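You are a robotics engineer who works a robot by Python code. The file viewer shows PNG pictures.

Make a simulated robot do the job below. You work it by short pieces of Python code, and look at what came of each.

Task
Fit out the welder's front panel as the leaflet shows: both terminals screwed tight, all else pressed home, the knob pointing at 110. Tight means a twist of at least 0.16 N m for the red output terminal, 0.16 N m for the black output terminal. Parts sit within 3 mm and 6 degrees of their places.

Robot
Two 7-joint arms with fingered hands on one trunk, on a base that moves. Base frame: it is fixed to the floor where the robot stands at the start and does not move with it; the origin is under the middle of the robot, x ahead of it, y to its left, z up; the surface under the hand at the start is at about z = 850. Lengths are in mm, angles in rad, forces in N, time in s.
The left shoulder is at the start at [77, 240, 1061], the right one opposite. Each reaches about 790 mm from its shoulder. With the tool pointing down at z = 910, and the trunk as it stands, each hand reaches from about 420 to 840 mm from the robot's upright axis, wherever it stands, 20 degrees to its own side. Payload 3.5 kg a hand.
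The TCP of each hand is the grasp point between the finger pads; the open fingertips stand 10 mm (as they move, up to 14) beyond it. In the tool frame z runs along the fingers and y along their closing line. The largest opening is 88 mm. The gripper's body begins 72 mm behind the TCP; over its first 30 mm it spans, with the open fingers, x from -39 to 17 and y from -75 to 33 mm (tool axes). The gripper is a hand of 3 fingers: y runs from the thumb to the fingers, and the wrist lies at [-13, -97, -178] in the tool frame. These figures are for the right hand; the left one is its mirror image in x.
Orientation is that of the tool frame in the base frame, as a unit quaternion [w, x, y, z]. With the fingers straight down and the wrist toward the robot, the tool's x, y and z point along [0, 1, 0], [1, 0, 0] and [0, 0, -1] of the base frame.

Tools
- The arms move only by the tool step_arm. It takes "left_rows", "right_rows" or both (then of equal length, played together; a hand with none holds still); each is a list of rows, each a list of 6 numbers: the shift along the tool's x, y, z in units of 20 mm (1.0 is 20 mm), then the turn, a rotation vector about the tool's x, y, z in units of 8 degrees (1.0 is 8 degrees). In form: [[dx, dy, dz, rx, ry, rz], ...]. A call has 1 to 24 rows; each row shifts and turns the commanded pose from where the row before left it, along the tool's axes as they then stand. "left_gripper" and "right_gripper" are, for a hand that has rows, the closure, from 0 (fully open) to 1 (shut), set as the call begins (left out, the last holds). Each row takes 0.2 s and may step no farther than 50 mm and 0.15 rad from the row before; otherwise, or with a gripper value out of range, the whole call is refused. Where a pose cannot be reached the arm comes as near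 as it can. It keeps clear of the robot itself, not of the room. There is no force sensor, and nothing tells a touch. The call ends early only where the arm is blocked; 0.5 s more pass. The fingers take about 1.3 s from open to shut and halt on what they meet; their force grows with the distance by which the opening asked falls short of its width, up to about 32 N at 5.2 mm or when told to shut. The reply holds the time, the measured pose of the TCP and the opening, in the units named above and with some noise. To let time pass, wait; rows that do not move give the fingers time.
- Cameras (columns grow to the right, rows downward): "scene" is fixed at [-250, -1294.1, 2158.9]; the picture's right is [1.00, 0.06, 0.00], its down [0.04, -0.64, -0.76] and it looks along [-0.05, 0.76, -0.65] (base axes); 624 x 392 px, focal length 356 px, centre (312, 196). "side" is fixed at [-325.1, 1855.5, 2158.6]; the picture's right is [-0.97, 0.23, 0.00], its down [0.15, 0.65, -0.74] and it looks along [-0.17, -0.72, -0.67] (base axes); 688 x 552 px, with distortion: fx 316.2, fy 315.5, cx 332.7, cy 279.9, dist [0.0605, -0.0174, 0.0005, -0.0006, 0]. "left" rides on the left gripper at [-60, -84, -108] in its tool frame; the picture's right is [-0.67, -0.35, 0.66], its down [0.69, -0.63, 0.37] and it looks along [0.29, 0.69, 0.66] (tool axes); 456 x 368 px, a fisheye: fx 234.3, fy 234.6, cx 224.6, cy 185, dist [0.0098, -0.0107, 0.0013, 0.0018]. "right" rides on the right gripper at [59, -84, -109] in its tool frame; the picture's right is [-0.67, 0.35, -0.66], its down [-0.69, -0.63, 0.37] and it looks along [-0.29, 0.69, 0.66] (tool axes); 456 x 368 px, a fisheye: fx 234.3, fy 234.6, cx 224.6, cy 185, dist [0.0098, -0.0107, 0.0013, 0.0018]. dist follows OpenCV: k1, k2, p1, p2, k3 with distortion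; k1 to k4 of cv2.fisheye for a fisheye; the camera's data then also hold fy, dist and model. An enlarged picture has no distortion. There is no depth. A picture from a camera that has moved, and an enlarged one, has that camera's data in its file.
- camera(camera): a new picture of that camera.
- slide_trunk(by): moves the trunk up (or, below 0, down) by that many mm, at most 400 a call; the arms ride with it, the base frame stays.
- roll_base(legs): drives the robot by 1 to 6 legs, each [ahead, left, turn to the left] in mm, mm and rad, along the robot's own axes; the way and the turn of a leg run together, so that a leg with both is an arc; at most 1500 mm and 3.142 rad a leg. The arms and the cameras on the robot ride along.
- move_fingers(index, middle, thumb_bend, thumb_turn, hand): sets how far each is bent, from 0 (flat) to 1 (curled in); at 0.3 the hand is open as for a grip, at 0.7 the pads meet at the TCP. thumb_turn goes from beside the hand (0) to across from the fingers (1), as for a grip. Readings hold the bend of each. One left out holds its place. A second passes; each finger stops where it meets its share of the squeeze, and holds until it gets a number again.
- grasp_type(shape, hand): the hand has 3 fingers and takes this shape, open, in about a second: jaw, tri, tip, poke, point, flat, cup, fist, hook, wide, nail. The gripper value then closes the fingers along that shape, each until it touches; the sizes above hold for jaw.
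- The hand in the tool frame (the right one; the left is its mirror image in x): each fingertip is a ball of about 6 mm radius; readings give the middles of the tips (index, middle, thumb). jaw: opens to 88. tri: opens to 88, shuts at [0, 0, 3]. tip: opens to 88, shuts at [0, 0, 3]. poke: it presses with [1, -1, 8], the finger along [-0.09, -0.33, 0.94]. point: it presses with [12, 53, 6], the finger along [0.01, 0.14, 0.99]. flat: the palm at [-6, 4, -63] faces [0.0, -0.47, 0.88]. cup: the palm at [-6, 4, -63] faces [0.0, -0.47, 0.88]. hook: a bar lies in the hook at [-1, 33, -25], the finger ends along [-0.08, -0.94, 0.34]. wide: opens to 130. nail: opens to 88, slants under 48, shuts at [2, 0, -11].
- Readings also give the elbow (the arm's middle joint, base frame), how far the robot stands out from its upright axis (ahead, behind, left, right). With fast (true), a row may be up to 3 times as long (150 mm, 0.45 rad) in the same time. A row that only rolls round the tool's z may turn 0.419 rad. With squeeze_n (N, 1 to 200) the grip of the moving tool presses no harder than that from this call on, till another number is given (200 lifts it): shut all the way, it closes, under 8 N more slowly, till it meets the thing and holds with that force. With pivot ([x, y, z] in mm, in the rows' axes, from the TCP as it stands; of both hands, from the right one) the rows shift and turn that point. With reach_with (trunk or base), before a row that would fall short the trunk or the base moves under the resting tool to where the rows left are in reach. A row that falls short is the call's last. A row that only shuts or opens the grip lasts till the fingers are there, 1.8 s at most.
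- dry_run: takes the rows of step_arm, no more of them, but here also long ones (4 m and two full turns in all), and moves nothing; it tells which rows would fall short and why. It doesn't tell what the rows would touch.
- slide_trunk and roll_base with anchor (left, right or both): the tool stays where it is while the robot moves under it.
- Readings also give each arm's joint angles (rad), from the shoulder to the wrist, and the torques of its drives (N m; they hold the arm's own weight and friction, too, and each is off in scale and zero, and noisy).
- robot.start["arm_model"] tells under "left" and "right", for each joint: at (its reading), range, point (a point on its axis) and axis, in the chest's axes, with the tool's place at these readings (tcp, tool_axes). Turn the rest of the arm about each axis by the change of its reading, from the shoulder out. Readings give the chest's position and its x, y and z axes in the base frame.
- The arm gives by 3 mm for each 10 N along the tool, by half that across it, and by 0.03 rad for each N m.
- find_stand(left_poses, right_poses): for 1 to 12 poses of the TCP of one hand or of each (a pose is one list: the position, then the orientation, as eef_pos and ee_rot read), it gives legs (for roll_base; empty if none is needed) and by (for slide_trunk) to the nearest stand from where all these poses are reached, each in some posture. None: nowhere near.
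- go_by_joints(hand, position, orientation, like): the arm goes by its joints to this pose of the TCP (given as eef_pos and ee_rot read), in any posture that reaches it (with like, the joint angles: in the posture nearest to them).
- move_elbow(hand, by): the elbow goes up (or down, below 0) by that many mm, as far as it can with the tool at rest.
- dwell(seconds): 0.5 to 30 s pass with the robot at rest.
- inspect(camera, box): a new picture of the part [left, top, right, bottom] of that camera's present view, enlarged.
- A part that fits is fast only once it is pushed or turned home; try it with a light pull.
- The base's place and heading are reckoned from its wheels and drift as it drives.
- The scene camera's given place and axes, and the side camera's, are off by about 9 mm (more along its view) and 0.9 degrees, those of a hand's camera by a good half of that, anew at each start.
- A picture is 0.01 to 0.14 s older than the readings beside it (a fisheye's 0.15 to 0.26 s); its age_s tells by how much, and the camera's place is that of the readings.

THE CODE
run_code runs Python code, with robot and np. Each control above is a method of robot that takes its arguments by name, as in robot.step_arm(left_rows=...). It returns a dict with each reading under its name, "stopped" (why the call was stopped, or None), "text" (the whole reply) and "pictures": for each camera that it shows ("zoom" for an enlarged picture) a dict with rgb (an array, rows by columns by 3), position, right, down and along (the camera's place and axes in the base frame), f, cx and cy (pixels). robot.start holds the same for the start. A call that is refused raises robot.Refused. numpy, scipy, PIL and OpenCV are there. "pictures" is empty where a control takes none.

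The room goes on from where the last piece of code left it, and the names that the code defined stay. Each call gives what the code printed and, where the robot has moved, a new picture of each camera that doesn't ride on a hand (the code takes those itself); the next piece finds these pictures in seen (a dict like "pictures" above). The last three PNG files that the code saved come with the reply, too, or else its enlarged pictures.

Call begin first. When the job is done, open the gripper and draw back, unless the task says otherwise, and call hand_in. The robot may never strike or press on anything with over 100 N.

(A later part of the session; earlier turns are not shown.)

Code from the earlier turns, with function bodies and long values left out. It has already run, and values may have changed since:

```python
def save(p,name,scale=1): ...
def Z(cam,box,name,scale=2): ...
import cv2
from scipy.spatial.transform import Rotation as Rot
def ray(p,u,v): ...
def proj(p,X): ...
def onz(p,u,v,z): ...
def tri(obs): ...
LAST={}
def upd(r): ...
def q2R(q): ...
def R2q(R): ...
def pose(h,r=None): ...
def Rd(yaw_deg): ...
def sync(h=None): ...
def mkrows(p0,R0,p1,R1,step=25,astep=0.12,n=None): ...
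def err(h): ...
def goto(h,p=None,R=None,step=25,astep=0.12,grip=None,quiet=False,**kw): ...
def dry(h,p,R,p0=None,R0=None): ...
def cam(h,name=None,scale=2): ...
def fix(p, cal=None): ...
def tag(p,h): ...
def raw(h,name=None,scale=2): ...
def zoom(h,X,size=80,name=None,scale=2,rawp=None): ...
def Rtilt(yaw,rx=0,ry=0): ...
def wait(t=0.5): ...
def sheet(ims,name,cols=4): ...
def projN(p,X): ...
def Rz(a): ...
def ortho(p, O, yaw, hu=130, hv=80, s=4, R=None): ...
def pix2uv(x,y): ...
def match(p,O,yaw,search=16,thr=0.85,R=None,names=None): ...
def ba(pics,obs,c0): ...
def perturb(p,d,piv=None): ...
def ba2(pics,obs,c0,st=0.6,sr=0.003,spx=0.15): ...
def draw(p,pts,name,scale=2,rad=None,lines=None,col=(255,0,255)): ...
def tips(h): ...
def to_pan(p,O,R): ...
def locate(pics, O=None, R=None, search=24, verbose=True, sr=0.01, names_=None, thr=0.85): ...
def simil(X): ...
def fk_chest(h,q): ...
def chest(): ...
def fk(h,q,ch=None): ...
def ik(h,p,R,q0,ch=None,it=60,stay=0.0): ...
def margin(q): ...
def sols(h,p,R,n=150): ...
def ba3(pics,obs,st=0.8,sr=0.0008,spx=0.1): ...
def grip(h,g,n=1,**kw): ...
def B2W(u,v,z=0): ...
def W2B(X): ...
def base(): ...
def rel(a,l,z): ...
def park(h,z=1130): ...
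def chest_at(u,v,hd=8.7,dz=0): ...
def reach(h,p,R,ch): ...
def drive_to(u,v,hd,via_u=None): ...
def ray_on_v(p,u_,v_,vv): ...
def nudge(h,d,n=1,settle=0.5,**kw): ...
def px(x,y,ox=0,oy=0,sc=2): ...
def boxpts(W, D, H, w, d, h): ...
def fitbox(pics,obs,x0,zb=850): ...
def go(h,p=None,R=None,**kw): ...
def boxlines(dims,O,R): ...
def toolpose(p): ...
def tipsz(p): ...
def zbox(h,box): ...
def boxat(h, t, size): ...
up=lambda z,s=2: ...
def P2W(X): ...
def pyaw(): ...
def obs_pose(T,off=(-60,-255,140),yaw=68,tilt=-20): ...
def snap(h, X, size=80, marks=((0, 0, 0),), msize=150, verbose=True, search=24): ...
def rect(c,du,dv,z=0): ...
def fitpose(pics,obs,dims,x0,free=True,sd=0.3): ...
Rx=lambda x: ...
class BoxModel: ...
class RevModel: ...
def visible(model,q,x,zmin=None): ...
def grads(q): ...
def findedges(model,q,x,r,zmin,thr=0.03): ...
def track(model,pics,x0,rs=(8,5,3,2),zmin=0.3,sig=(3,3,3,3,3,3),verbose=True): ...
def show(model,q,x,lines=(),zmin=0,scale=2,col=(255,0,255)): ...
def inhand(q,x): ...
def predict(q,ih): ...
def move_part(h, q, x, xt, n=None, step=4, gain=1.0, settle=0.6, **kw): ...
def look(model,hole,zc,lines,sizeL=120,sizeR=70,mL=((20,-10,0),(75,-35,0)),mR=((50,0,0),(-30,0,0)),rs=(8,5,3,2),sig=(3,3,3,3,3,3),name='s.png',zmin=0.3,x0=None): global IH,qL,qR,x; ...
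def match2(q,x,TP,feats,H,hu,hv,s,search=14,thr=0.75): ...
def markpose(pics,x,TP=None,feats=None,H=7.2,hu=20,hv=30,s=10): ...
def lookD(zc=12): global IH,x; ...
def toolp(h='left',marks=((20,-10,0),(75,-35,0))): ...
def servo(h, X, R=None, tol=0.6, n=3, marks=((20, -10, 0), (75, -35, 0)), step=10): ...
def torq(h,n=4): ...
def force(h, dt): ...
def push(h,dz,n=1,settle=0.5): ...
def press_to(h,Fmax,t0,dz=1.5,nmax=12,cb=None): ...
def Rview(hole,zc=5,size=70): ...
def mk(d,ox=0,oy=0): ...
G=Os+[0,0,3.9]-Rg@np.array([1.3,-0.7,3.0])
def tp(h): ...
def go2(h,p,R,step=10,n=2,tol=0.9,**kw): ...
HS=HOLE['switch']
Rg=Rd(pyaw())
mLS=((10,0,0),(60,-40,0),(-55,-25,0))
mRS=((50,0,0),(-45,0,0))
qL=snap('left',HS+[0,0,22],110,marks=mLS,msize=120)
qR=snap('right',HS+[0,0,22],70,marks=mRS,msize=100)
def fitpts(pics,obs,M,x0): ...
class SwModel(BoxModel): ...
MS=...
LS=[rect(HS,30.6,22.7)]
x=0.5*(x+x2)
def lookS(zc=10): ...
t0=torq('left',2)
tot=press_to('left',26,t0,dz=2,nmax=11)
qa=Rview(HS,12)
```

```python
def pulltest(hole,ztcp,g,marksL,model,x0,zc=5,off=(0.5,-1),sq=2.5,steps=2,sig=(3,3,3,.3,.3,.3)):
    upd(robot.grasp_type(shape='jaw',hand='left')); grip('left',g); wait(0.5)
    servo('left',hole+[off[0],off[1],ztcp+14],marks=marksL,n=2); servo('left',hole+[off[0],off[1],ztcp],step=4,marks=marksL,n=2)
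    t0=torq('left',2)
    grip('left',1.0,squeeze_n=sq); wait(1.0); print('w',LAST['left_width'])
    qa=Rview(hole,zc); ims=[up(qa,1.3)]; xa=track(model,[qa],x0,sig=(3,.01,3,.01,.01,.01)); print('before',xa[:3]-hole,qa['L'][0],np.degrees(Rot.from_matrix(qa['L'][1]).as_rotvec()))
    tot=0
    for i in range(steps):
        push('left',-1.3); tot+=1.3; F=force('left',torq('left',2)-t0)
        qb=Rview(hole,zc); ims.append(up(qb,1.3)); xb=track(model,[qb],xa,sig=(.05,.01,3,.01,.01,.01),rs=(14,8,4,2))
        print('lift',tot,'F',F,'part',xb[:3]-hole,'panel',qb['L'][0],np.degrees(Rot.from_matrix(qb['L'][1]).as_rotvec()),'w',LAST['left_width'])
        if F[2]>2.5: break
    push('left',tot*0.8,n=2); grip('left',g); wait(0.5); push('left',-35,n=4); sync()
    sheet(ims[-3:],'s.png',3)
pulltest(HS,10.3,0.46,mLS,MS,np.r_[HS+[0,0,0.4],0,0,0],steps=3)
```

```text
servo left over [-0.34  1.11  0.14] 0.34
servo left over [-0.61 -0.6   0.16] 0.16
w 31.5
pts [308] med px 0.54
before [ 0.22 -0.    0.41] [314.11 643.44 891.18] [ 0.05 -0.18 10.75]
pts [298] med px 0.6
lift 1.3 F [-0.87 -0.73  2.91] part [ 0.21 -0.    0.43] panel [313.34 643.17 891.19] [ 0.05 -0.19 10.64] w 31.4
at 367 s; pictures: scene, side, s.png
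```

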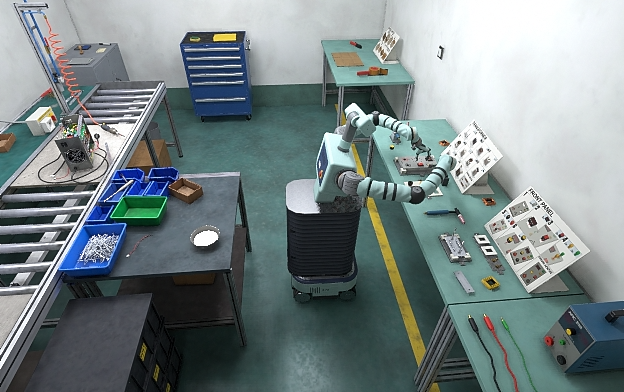

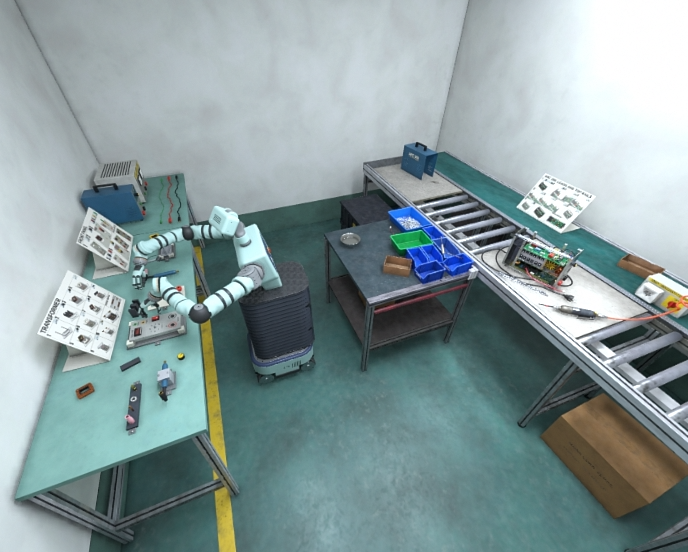

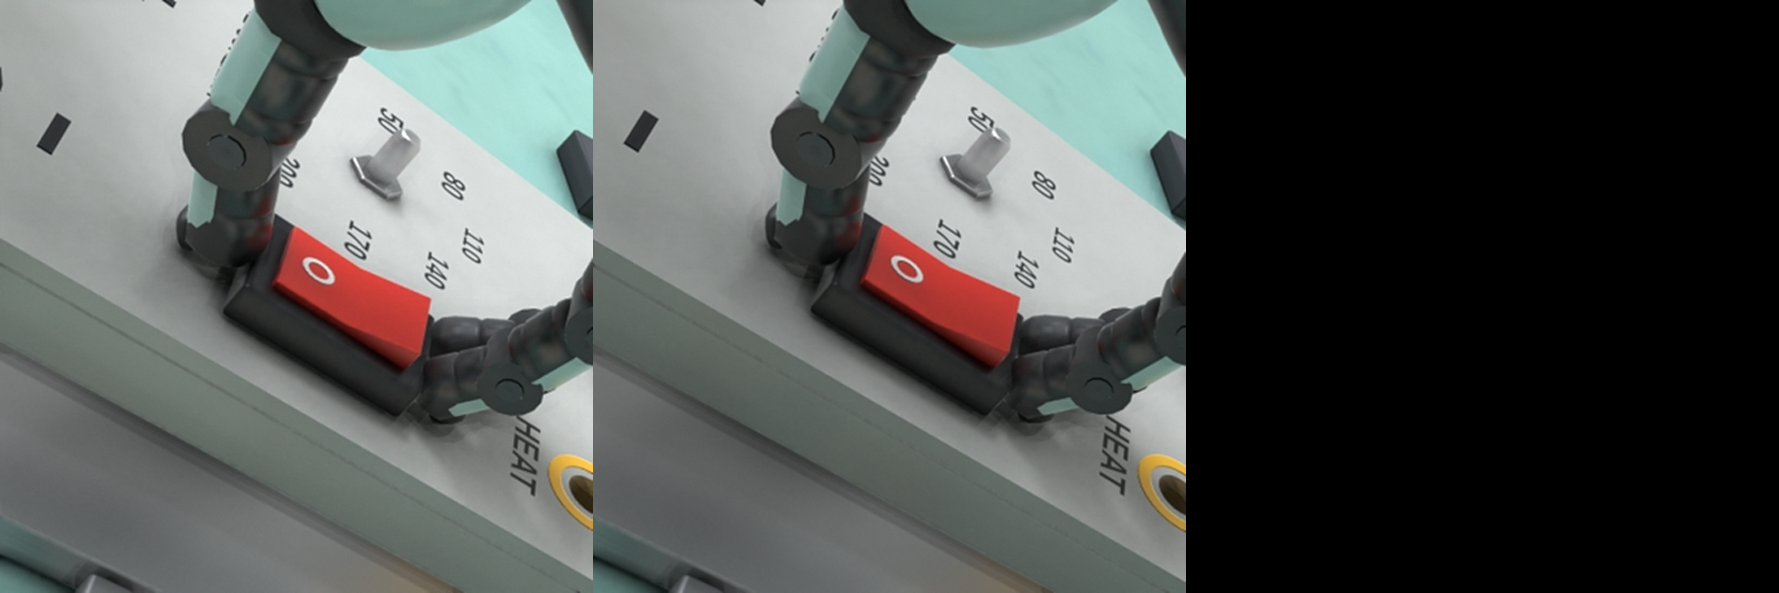

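```python
def pulltest(hole,ztcp,g,marksL,model,x0,zc=5,off=(0.5,-1),sq=2.5,steps=4,Fgoal=3.0):
    if LAST['left_shape']!='jaw': upd(robot.grasp_type(shape='jaw',hand='left'))
    grip('left',g); wait(0.5)
    servo('left',hole+[off[0],off[1],ztcp+6],marks=marksL,n=2); t0=torq('left',3)
    servo('left',hole+[off[0],off[1],ztcp],step=4,marks=marksL,n=1)
    print('F open',force('left',torq('left',2)-t0))
    grip('left',1.0,squeeze_n=sq); wait(1.0); print('w',LAST['left_width'],'F shut',force('left',torq('left',2)-t0))
    qa=Rview(hole,zc); ims=[up(qa,1.3)]; xa=track(model,[qa],x0,sig=(3,.01,3,.01,.01,.01),verbose=False); print('before',xa[:3]-hole,qa['L'][0],np.degrees(Rot.from_matrix(qa['L'][1]).as_rotvec()))
    tot=0
    for i in range(steps):
        push('left',-1.2); tot+=1.2; F=force('left',torq('left',2)-t0)
        qb=Rview(hole,zc); ims.append(up(qb,1.3)); xb=track(model,[qb],xa,sig=(.05,.01,3,.01,.01,.01),rs=(14,8,4,2),verbose=False)
        print('lift',round(tot,1),'F',F,'part',xb[:3]-hole,'panel',qb['L'][0],np.degrees(Rot.from_matrix(qb['L'][1]).as_rotvec()),'w',LAST['left_width'])
        if F[2]>Fgoal: break
    push('left',tot*0.7,n=2); grip('left',g); wait(0.5); push('left',-35,n=4); sync()
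    sheet([ims[0],ims[-1]],'s.png',2)
pulltest(HS,10.6,0.46,mLS,MS,np.r_[HS+[0,0,0.4],0,0,0])
```

```text
servo left over [0.72 0.21 0.11] 0.16
servo left over [ 0.2  -0.42  0.3 ] 0.55
F open [-1.05 -0.25 -1.09]
w 31.8 F shut [-2.07 -0.27 -1.42]
before [ 0.19 -0.    0.44] [313.27 643.15 891.15] [ 0.05 -0.17 10.65]
lift 1.2 F [-3.05  0.15  0.62] part [ 0.19 -0.    0.41] panel [313.09 643.2  891.2 ] [ 0.03 -0.17 10.75] w 31.8
lift 2.4 F [-0.   -0.44  1.52] part [ 0.13 -0.    0.46] panel [313.26 642.77 891.88] [-0.54 -0.24 10.69] w 31.8
lift 3.6 F [-0.08  0.16  1.59] part [ 0.16 -0.    0.46] panel [313.41 642.93 892.37] [-0.95 -0.28 10.73] w 31.8
lift 4.8 F [ 0.15 -0.5   1.82] part [ 0.13 -0.    0.43] panel [313.57 642.84 892.67] [-1.22 -0.31 10.76] w 31.8
at 389 s; pictures: scene, side, s.png
```

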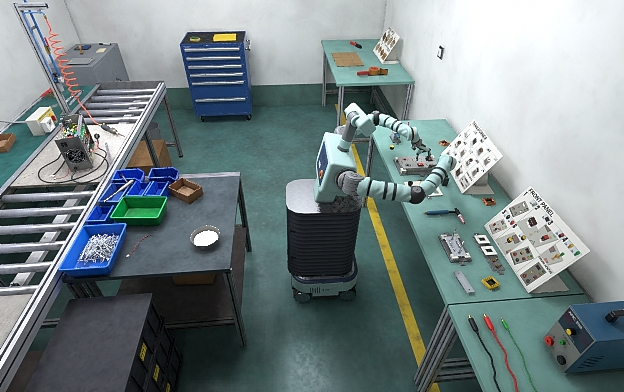

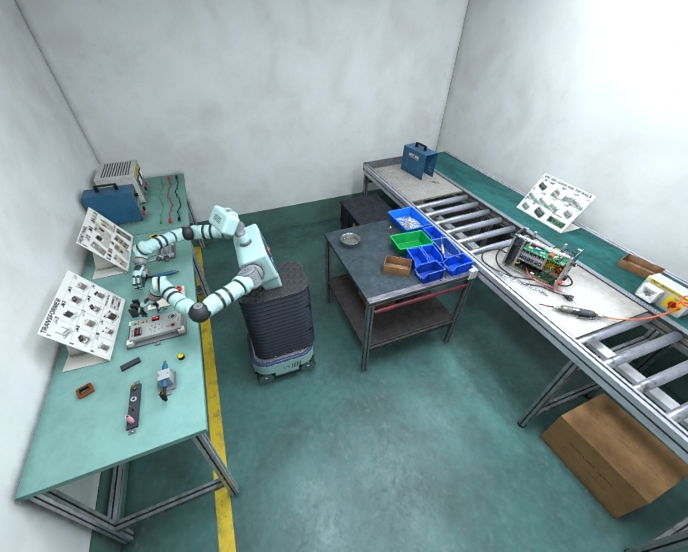

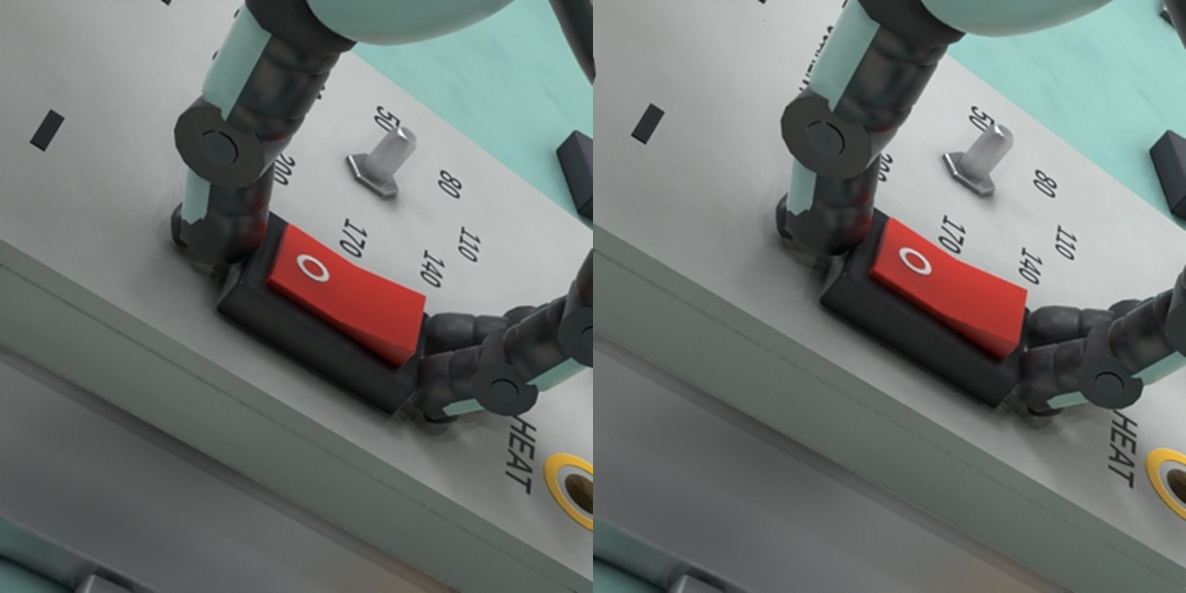

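```python
qb=Rview(HS); print(qb['L'][0],np.degrees(Rot.from_matrix(qb['L'][1]).as_rotvec()))
PAN=[0.5*(qb['L'][0]+np.array([313.0,642.6,890.3])),Rz(10.75)]
go('right',pose('right')[0]+B2W(-30,-80,80)); go('right',rel(430,-330,1100),Rd(base()[1]+20),step=30)
go('left',pose('left')[0]+[0,0,40],Rd(pyaw()))
TR0={'yellow':(385,368),'green':(385,294),'black':(322,368),'red':(322,294)}
def tray(k,z=875): return P2W(np.r_[np.array(TR0[k])-[423.5,560.8],0])*[1,1,0]+[0,0,z]
tv=[]
for yaw,t in [(pyaw(),[-25,20,95]),(pyaw()-50,[-25,20,85])]:
    X=0.5*(tray('yellow')+tray('red')); R=Rd(yaw); p=X-R@np.array(t,float); sync(); d=dry('left',p,R)['text']
    if not d.startswith('every'): print(d[:300]); continue
    go('left',p,R); wait(0.6); print(LAST['left_joint angles'])
    rp=raw('left'); tv.append({k:zoom('left',tray(k),64,rawp=rp) for k in TR0})
sheet([v[k]['rgb'] for v in tv for k in TR0],'s.png',4)
```

```text
[313.17 642.2  891.35] [ 0.04 -0.18 10.76]
right at [ 372.2  361.6 1069.8] err [ 0.75  0.32 -0.1 ] [-0.31  0.3  -0.19] w 17.1
right at [ 226.    86.7 1102.3] err [0.87 3.45 2.3 ] [ 0.2  -0.12 -0.04] w 17.1
left at [319.6 601.1 976.1] err [-0.7  1.2 -0.3] [ 0.03 -0.32  0.12] w 45.3
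left at [265.  420.5 970.2] err [ 2.14 -3.91  0.2 ] [-0.16 -0.02  0.12] w 45.3
[1.927, 0.742, -1.295, 1.873, 1.745, -1.89, 2.19]
left at [286.8 437.2 960.3] err [-0.71  1.61  0.3 ] [-0.05  0.1  -0.08] w 45.3
[1.606, 0.829, -0.972, 1.759, 1.733, -1.442, 0.841]
at 401 s; pictures: scene, side, s.png
```

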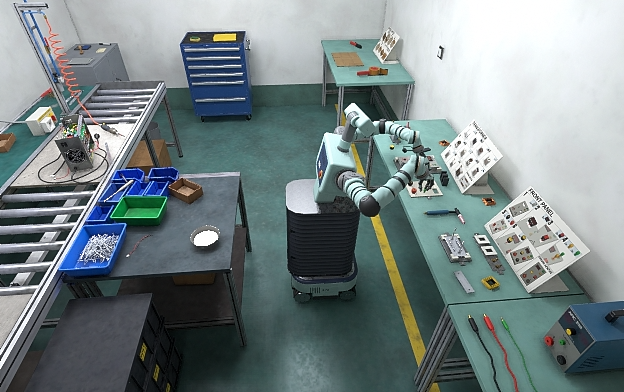

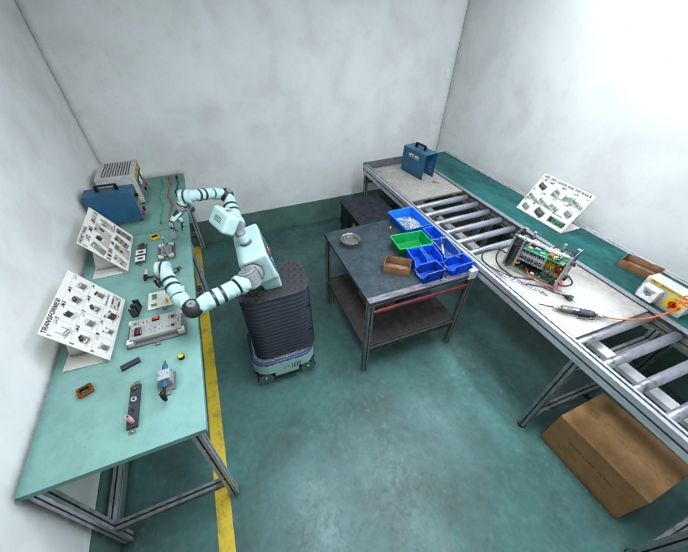

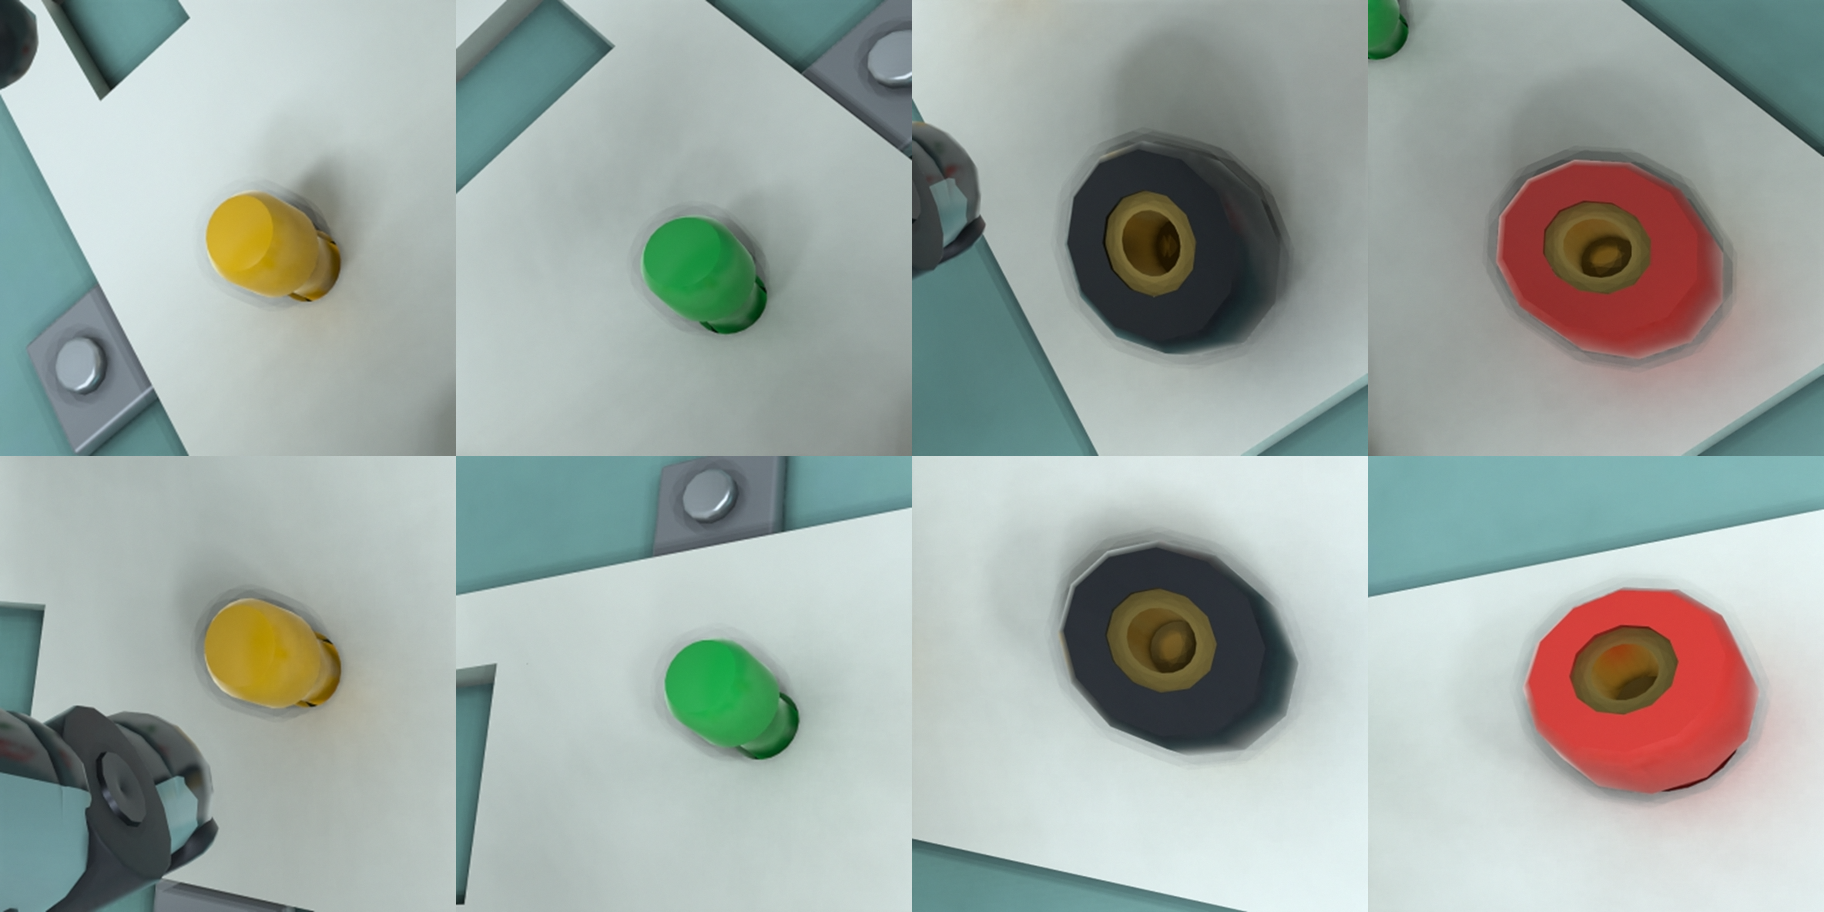

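```python
go('left',tray('yellow',960),Rd(pyaw()))
p,R=obs_pose(tray('yellow'),off=(-70,-290,115),yaw=70,tilt=-25); sync(); print(W2B(p),dry('right',p+[0,0,80],R)['text'])
go('right',p+[0,0,80],R,step=30); go('right',p,R); wait(0.6); print(LAST['right_joint angles'],W2B(LAST['right_elbow']))
rp=raw('right'); tv.append({k:zoom('right',tray(k,870),50,rawp=rp) for k in TR0})
sheet([up(tv[2][k]) for k in TR0],'s.png',2)
```

```text
left at [310.6 446.5 962.2] err [-0.62  0.7   2.2 ] [ 0.06  0.25 -0.04] w 45.3
[407.78 202.57 932.12] every row is in reach
right fingertips at the last pose, as now bent (base frame): [[368.0, 276.0, 1013.0], [382.0, 274.0, 1014.0], [369.0, 248.0, 1001.0]]
right at [ 370.   264.4 1009.4] err [-2.45  2.48 -2.72] [0.03 0.01 0.2 ] w 17.1
right at [370.8 260.4 930.9] err [-1.65 -1.52 -1.22] [0.05 0.17 0.  ] w 17.1
[1.241, 1.178, -0.859, 1.497, 2.539, -1.004, -0.707] [ 107.96  -88.45 1039.8 ]
at 409 s; pictures: scene, side, s.png
```

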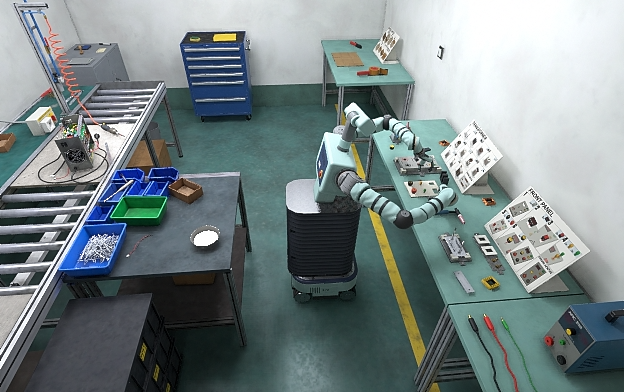

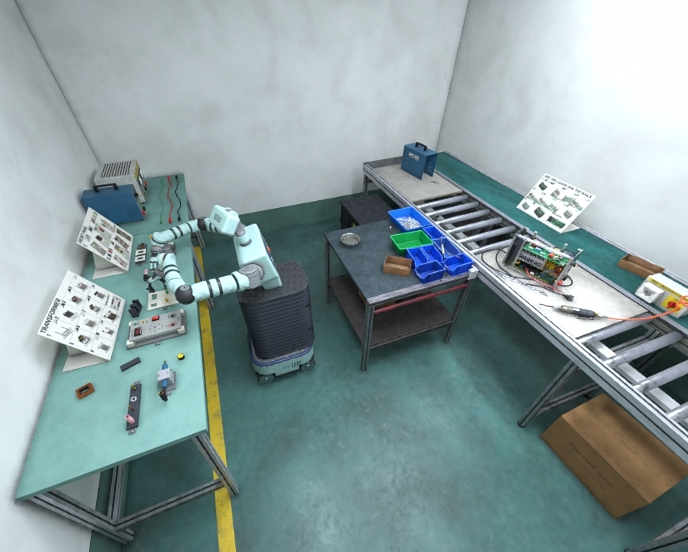

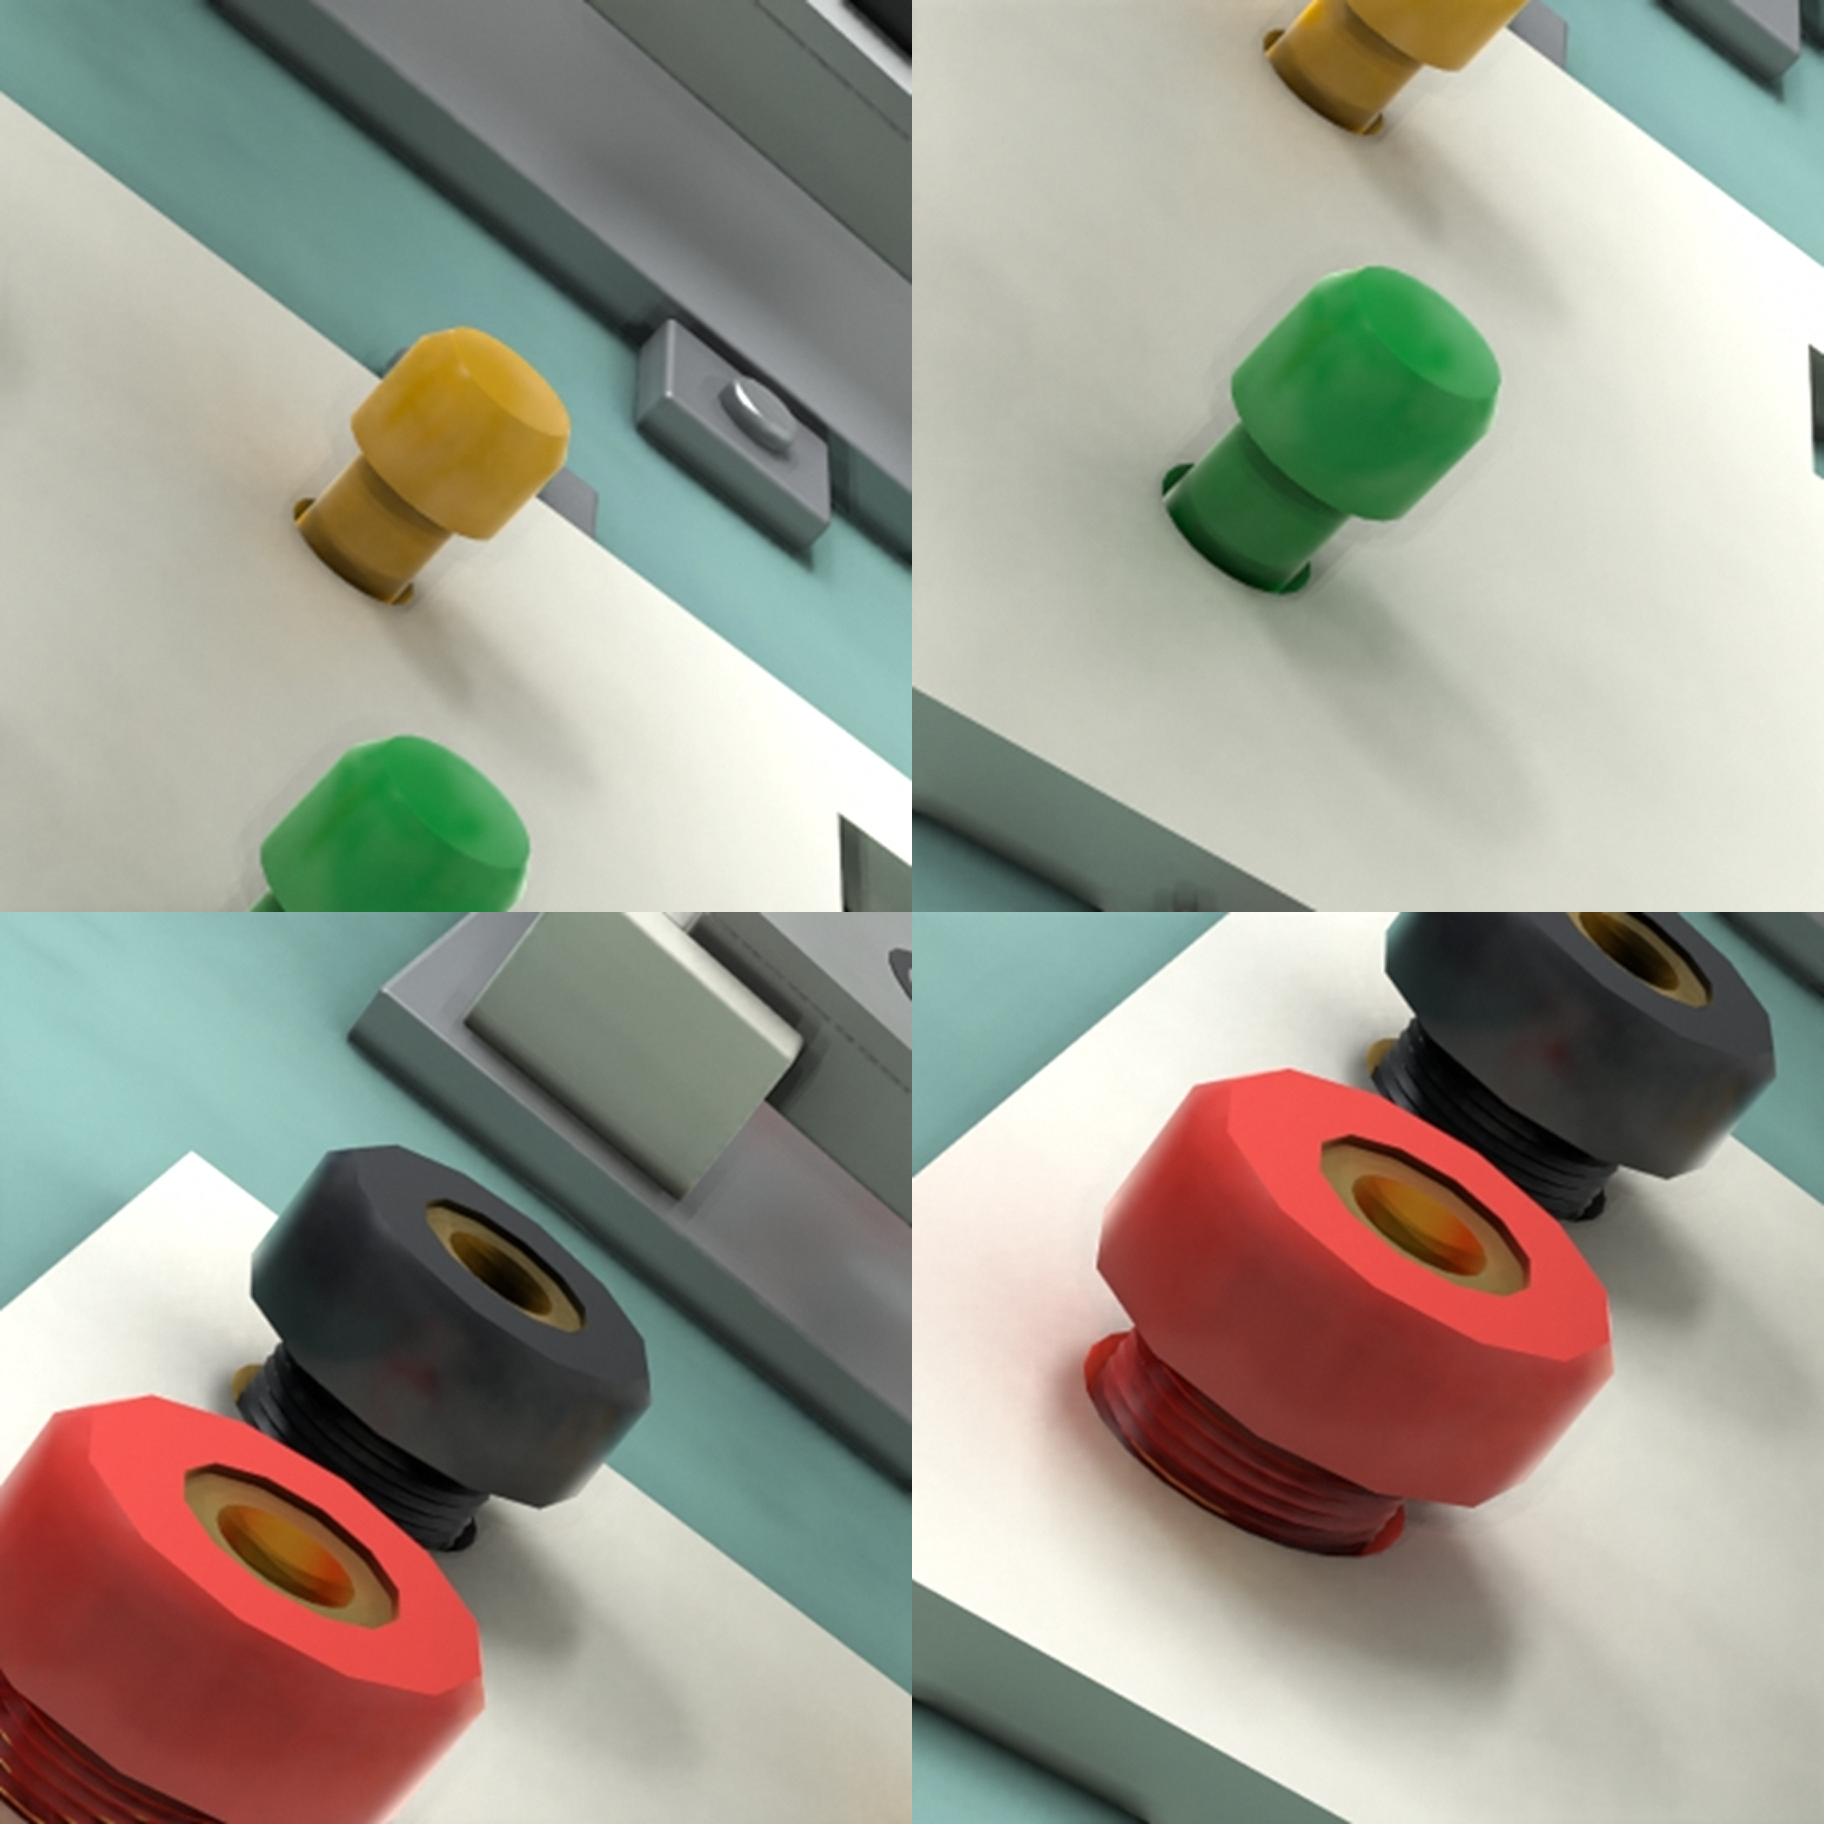

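```python
tops={'yellow':[(240,233),(241,187),px(511,383)],'green':[(227,252),(250,219),px(1427,332,912)],'black':[(238,243),(249,184),px(506,1265,0,912)],'red':[(229,247),(256,213),px(1426,1215,912,912)]}
TOP={}
for k in tops:
    TOP[k],e=tri([(v[k],*u) for v,u in zip(tv,tops[k])]); print(k,TOP[k],e)
def sideview(q,X,hw=22,up_=8,dn=36,s=14):
    d=np.array(X)-q['position']; d[2]=0; d/=np.linalg.norm(d); a=np.array([d[1],-d[0],0])
    zs=up_-np.arange(int((up_+dn)*s))/s; xs=-hw+np.arange(int(2*hw*s))/s; Zz,Xx=np.meshgrid(zs,xs,indexing='ij')
    uv=projN(q,np.array(X)+Xx[...,None]*a+Zz[...,None]*np.array([0,0,1.])).astype(np.float32)
    im=cv2.remap(q['rgb'],uv[...,0],uv[...,1],cv2.INTER_CUBIC)
    for z in range(-dn//5*5,up_,5):
        y=int((up_-z)*s); im[y:y+1,::3]=(0,0,255); cv2.putText(im,str(z),(2,y-2),0,0.45,(0,0,255),1)
    for x_ in range(-20,21,5):
        xx=int((x_+hw)*s)
        if 0<=xx<im.shape[1]: im[::3,xx]=(0,0,255); cv2.putText(im,str(x_),(xx+2,12),0,0.45,(0,0,255),1)
    return im
def on_ray(q,u,X):
    o,d=ray(q,*u); return o+d*((X-o)@d)
sheet([sideview(tv[2][k],on_ray(tv[2][k],tops[k][2],TOP[k])) for k in ('yellow','green','red')],'s.png',3)
```

```text
yellow [305.77 441.43 879.22] [1.09 0.66 1.74]
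green [318.54 372.86 879.08] [0.81 1.19 1.99]
black [241.91 429.6  881.86] [1.13 0.63 1.71]
red [254.96 361.06 881.91] [1.1  0.63 1.7 ]
at 409 s; pictures: s.png
```

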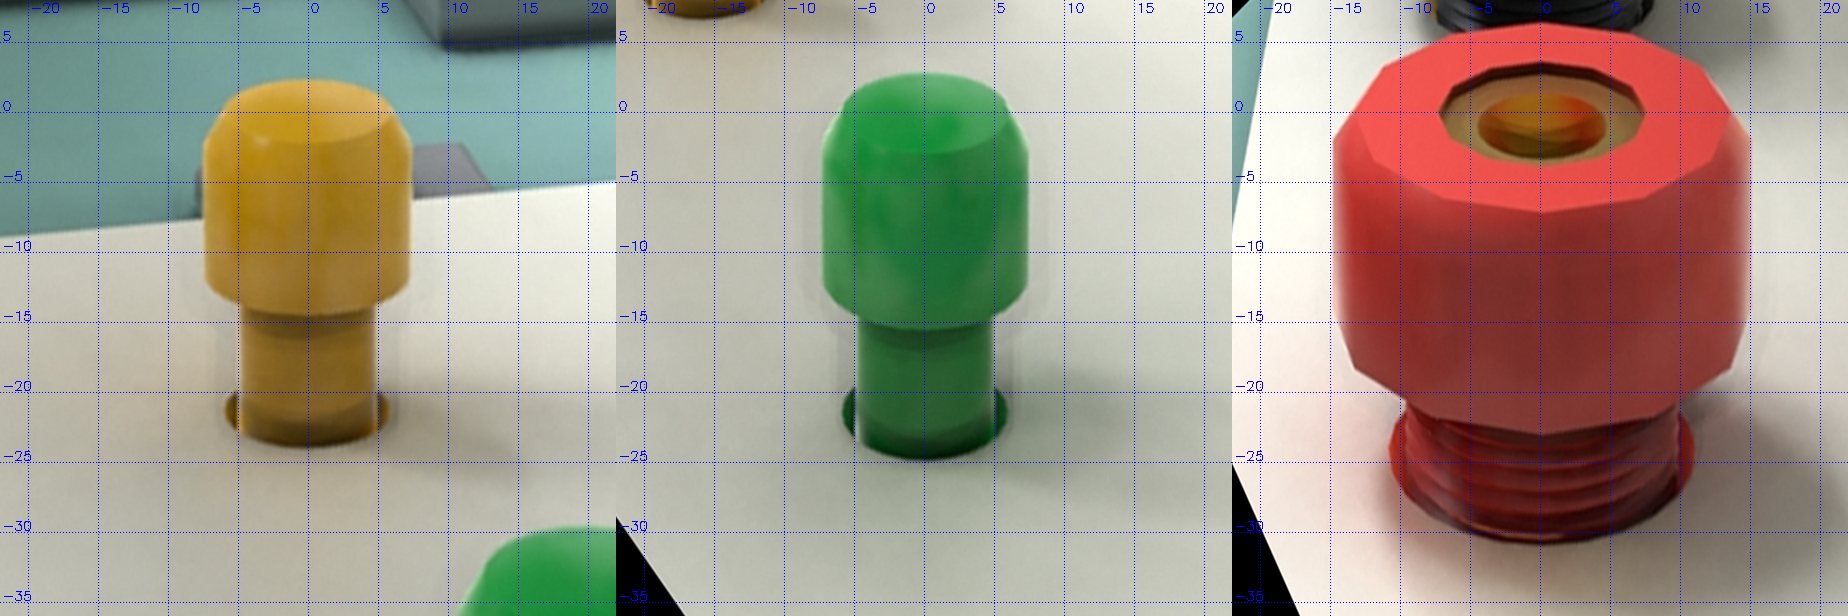

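```python
for sh in ('tri','jaw'):
    upd(robot.grasp_type(shape=sh,hand='left'))
    for g in (0.55,0.67,0.8,0.86):
        grip('left',g,squeeze_n=8); wait(0.6); print(sh,g,LAST['left_width'],LAST['left_fingertips'],LAST['left_bend'])
```

```text
tri 0.55 38.5 [[-6.8, 24.9, 2.9], [6.9, 24.8, 3.1], [0.1, -26.0, 2.9]] [0.52, 0.52, 0.53, 1.0]
tri 0.67 30.1 [[-7.1, 19.5, 2.1], [6.5, 20.2, 3.0], [0.4, -21.0, 2.1]] [0.57, 0.57, 0.56, 1.0]
tri 0.8 16.6 [[-6.7, 15.7, 3.3], [6.0, 14.2, 3.0], [-0.1, -14.6, 2.0]] [0.61, 0.62, 0.62, 1.0]
tri 0.86 11.9 [[-8.1, 12.5, 3.3], [6.7, 11.7, 3.8], [-0.3, -12.8, 3.4]] [0.64, 0.64, 0.65, 1.0]
jaw 0.55 39.1 [[-5.2, 25.2, 3.7], [9.2, 26.0, 2.8], [-0.1, -25.2, 1.9]] [0.52, 0.52, 0.52, 1.0]
jaw 0.67 29.9 [[-4.5, 20.9, 2.9], [8.9, 20.4, 3.2], [0.4, -21.4, 2.1]] [0.57, 0.57, 0.56, 1.0]
jaw 0.8 18.8 [[-5.5, 15.2, 2.9], [8.9, 14.0, 2.9], [-0.4, -16.1, 1.5]] [0.62, 0.63, 0.62, 1.0]
jaw 0.86 13.6 [[-5.7, 12.2, 2.3], [8.6, 12.8, 2.5], [-0.3, -11.7, 1.9]] [0.65, 0.64, 0.64, 1.0]
at 425 s; pictures: scene, side
```

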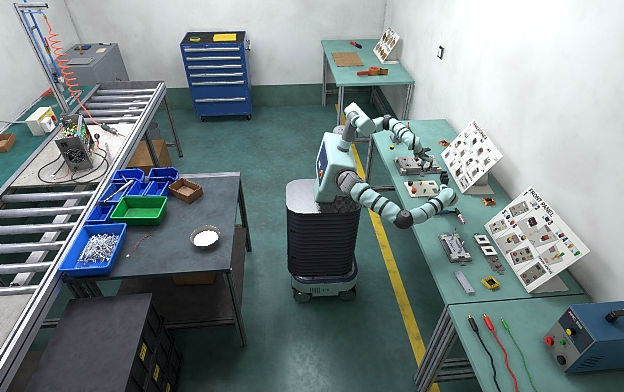

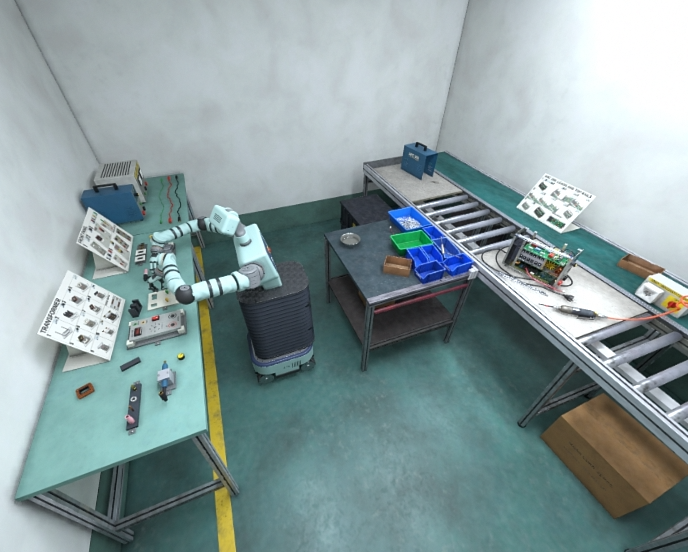

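```python
upd(robot.grasp_type(shape='tri',hand='left')); grip('left',0.62); wait(0.4)
ML=RevModel([(4.9,-17.5),(4.9,0),(7.45,0),(7.45,9),(6,11.5)],rings=[(4.9,-17.5),(7.45,0),(7.45,9),(6,11.5)])
Rg=Rd(pyaw())
def pick_view(X,model,zoff,sizeL=100,sizeR=55,zmin=858):
    zl=zoom('left',X,sizeL); zr=zoom('right',X,sizeR); xx=np.r_[X-[0,0,zoff],0,0,0]
    T=tipsz(zl); ims=[]
    for z in (zl,zr):
        im=draw(z,T,None,rad=6,col=(0,255,255)); P,_=visible(model,z,xx,zmin)
        for u in (projN(z,P+xx[:3])+0.5)*2-0.5: cv2.circle(im,(int(u[0]),int(u[1])),1,(255,0,255),-1)
        ims.append(im)
    sheet(ims,'s.png',2); return zl,zr
G=TOP['yellow']+[0,0,-3.5]-Rg@np.array([0,0.6,0])
go2('left',G+[0,0,22],Rg); go2('left',G,Rg,step=6)
zl,zr=pick_view(TOP['yellow'],ML,11.5)
```

```text
Traceback (most recent call last):
  File "code75", line 2, in <module>
    upd(robot.grasp_type(shape='tri',hand='left')); grip('left',0.62); wait(0.4)
                                                                       ~~~~^^^^^
  File "code12", line 4, in wait
    def wait(t=0.5): return upd(robot.dwell(seconds=t))
                                ~~~~~~~~~~~^^^^^^^^^^^
Refused: 0.4 is not a number from 0.5 to 30
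at 428 s; pictures: scene, side
```

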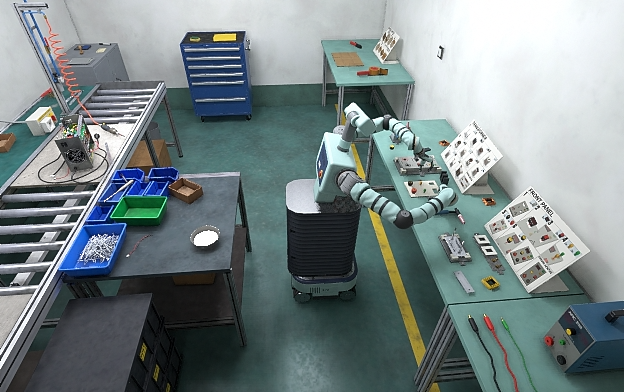

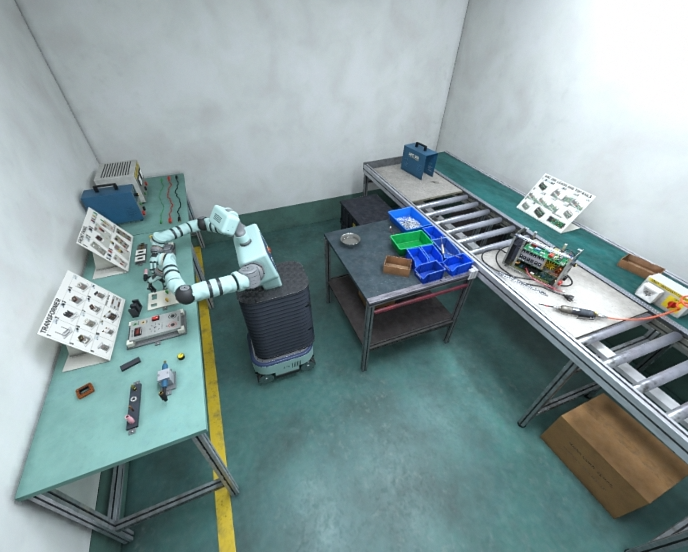

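```python
ML=RevModel([(4.9,-17.5),(4.9,0),(7.45,0),(7.45,9),(6,11.5)],rings=[(4.9,-17.5),(7.45,0),(7.45,9),(6,11.5)])
Rg=Rd(pyaw())
def pick_view(X,model,zoff,sizeL=100,sizeR=55,zmin=858):
    zl=zoom('left',X,sizeL); zr=zoom('right',X,sizeR); xx=np.r_[X-[0,0,zoff],0,0,0]
    T=tipsz(zl); ims=[]
    for z in (zl,zr):
        im=draw(z,T,None,rad=6,col=(0,255,255)); P,_=visible(model,z,xx,zmin)
        for u in (projN(z,P+xx[:3])+0.5)*2-0.5: cv2.circle(im,(int(u[0]),int(u[1])),1,(255,0,255),-1)
        ims.append(im)
    sheet(ims,'s.png',2); return zl,zr
G=TOP['yellow']+[0,0,-3.5]-Rg@np.array([0,0.6,0])
go2('left',G+[0,0,22],Rg); go2('left',G,Rg,step=6)
zl,zr=pick_view(TOP['yellow'],ML,11.5)
```

```text
left off by [-1.17  0.11 -0.57]
left off by [ 0.   -0.26  0.04]
at 433 s; pictures: scene, side, s.png
```

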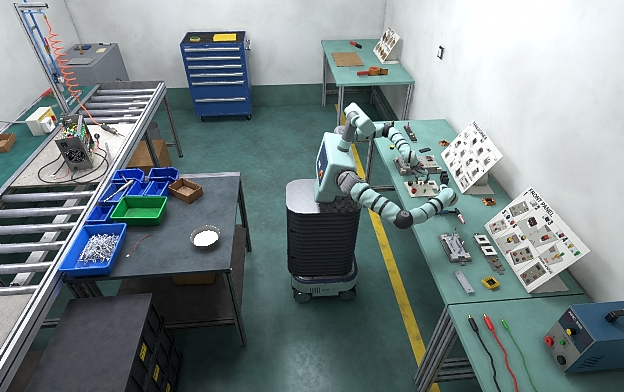

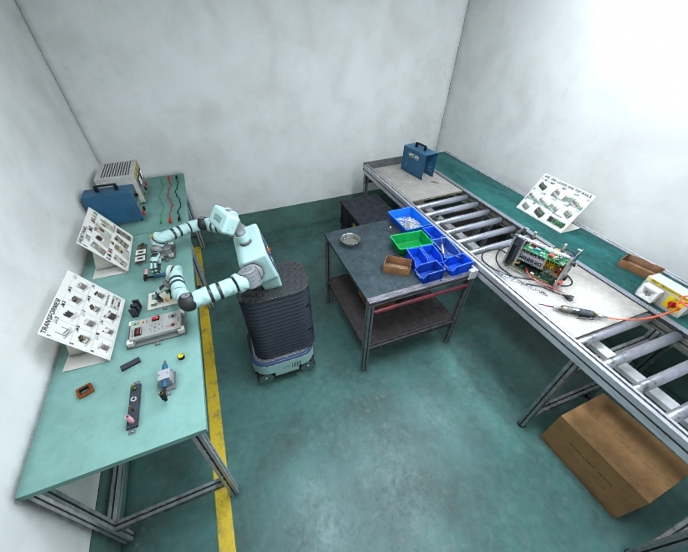

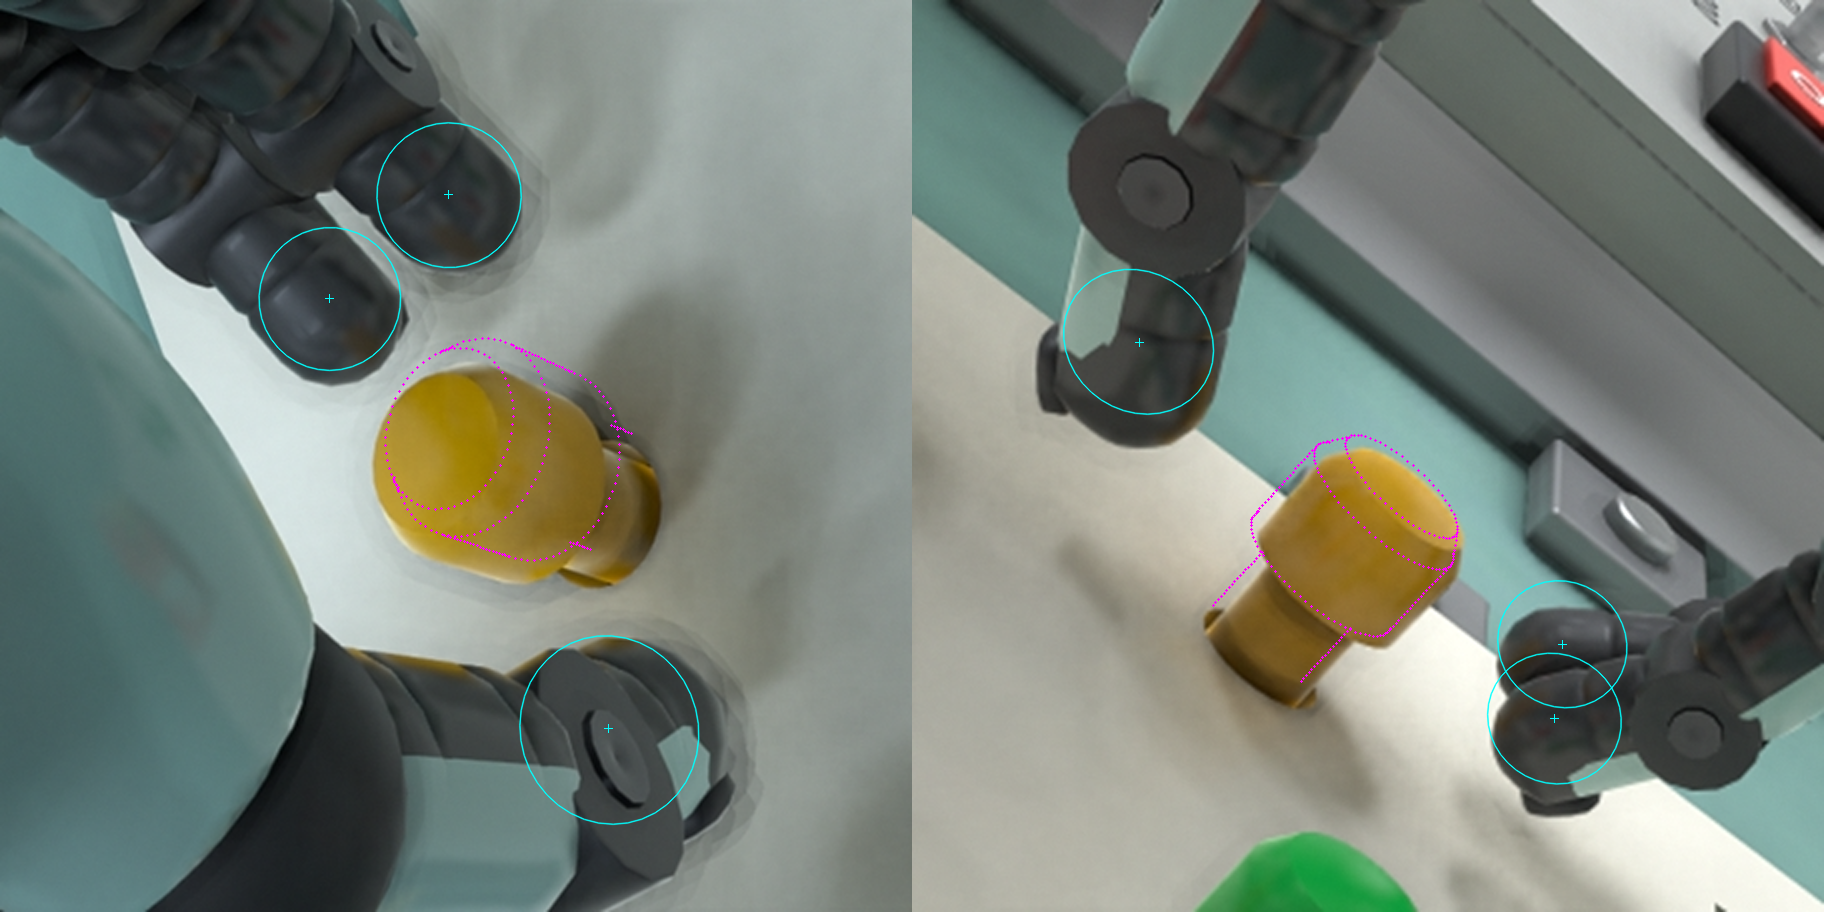

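```python
def in_tool(z,u,zt):
    t,R=toolpose(z); o,d=ray(z,*u); o=R.T@(o-t); d=R.T@d; return o+d*(zt-o[2])/d[2]
c=in_tool(zl,px(440,442),-3.6); print(c,LAST['left_fingertips'])
def tstep(h,d,settle=0.5,n=1,**kw):
    r=upd(robot.step_arm(**{h+'_rows':[[d[0]/20/n,d[1]/20/n,d[2]/20/n,0,0,0]]*n},**kw)); 
    if settle: wait(settle)
    sync(h); return r
tstep('left',[c[0]-0,c[1]-0.6,0])
BXl=boxat('left',[0,0,6],90)
z0=zbox('left',BXl)
grip('left',1.0,squeeze_n=6); wait(1.0); print(LAST['left_width'],LAST['left_fingertips'])
za=zbox('left',BXl); ra=zoom('right',TOP['yellow'],55)
tstep('left',[0,0,-4],n=2)
zb=zbox('left',BXl); rb=zoom('right',TOP['yellow'],55); print(LAST['left_width'],LAST['left_fingertips'])
sheet([up(z0,1.4),up(za,1.4),up(zb,1.4),up(zr,1.4),up(ra,1.4),up(rb,1.4)],'s.png',3)
```

```text
[ 0.22 -0.04 -3.6 ] [[-7.0, 22.8, 3.3], [6.8, 22.8, 2.3], [0.8, -23.0, 1.5]]
7.4 [[-7.7, 7.0, 3.8], [7.0, 7.8, 2.6], [-0.5, -14.2, 2.1]]
7.4 [[-7.7, 7.0, 3.8], [7.0, 7.8, 2.6], [-0.5, -14.2, 2.1]]
at 438 s; pictures: scene, side, s.png
```

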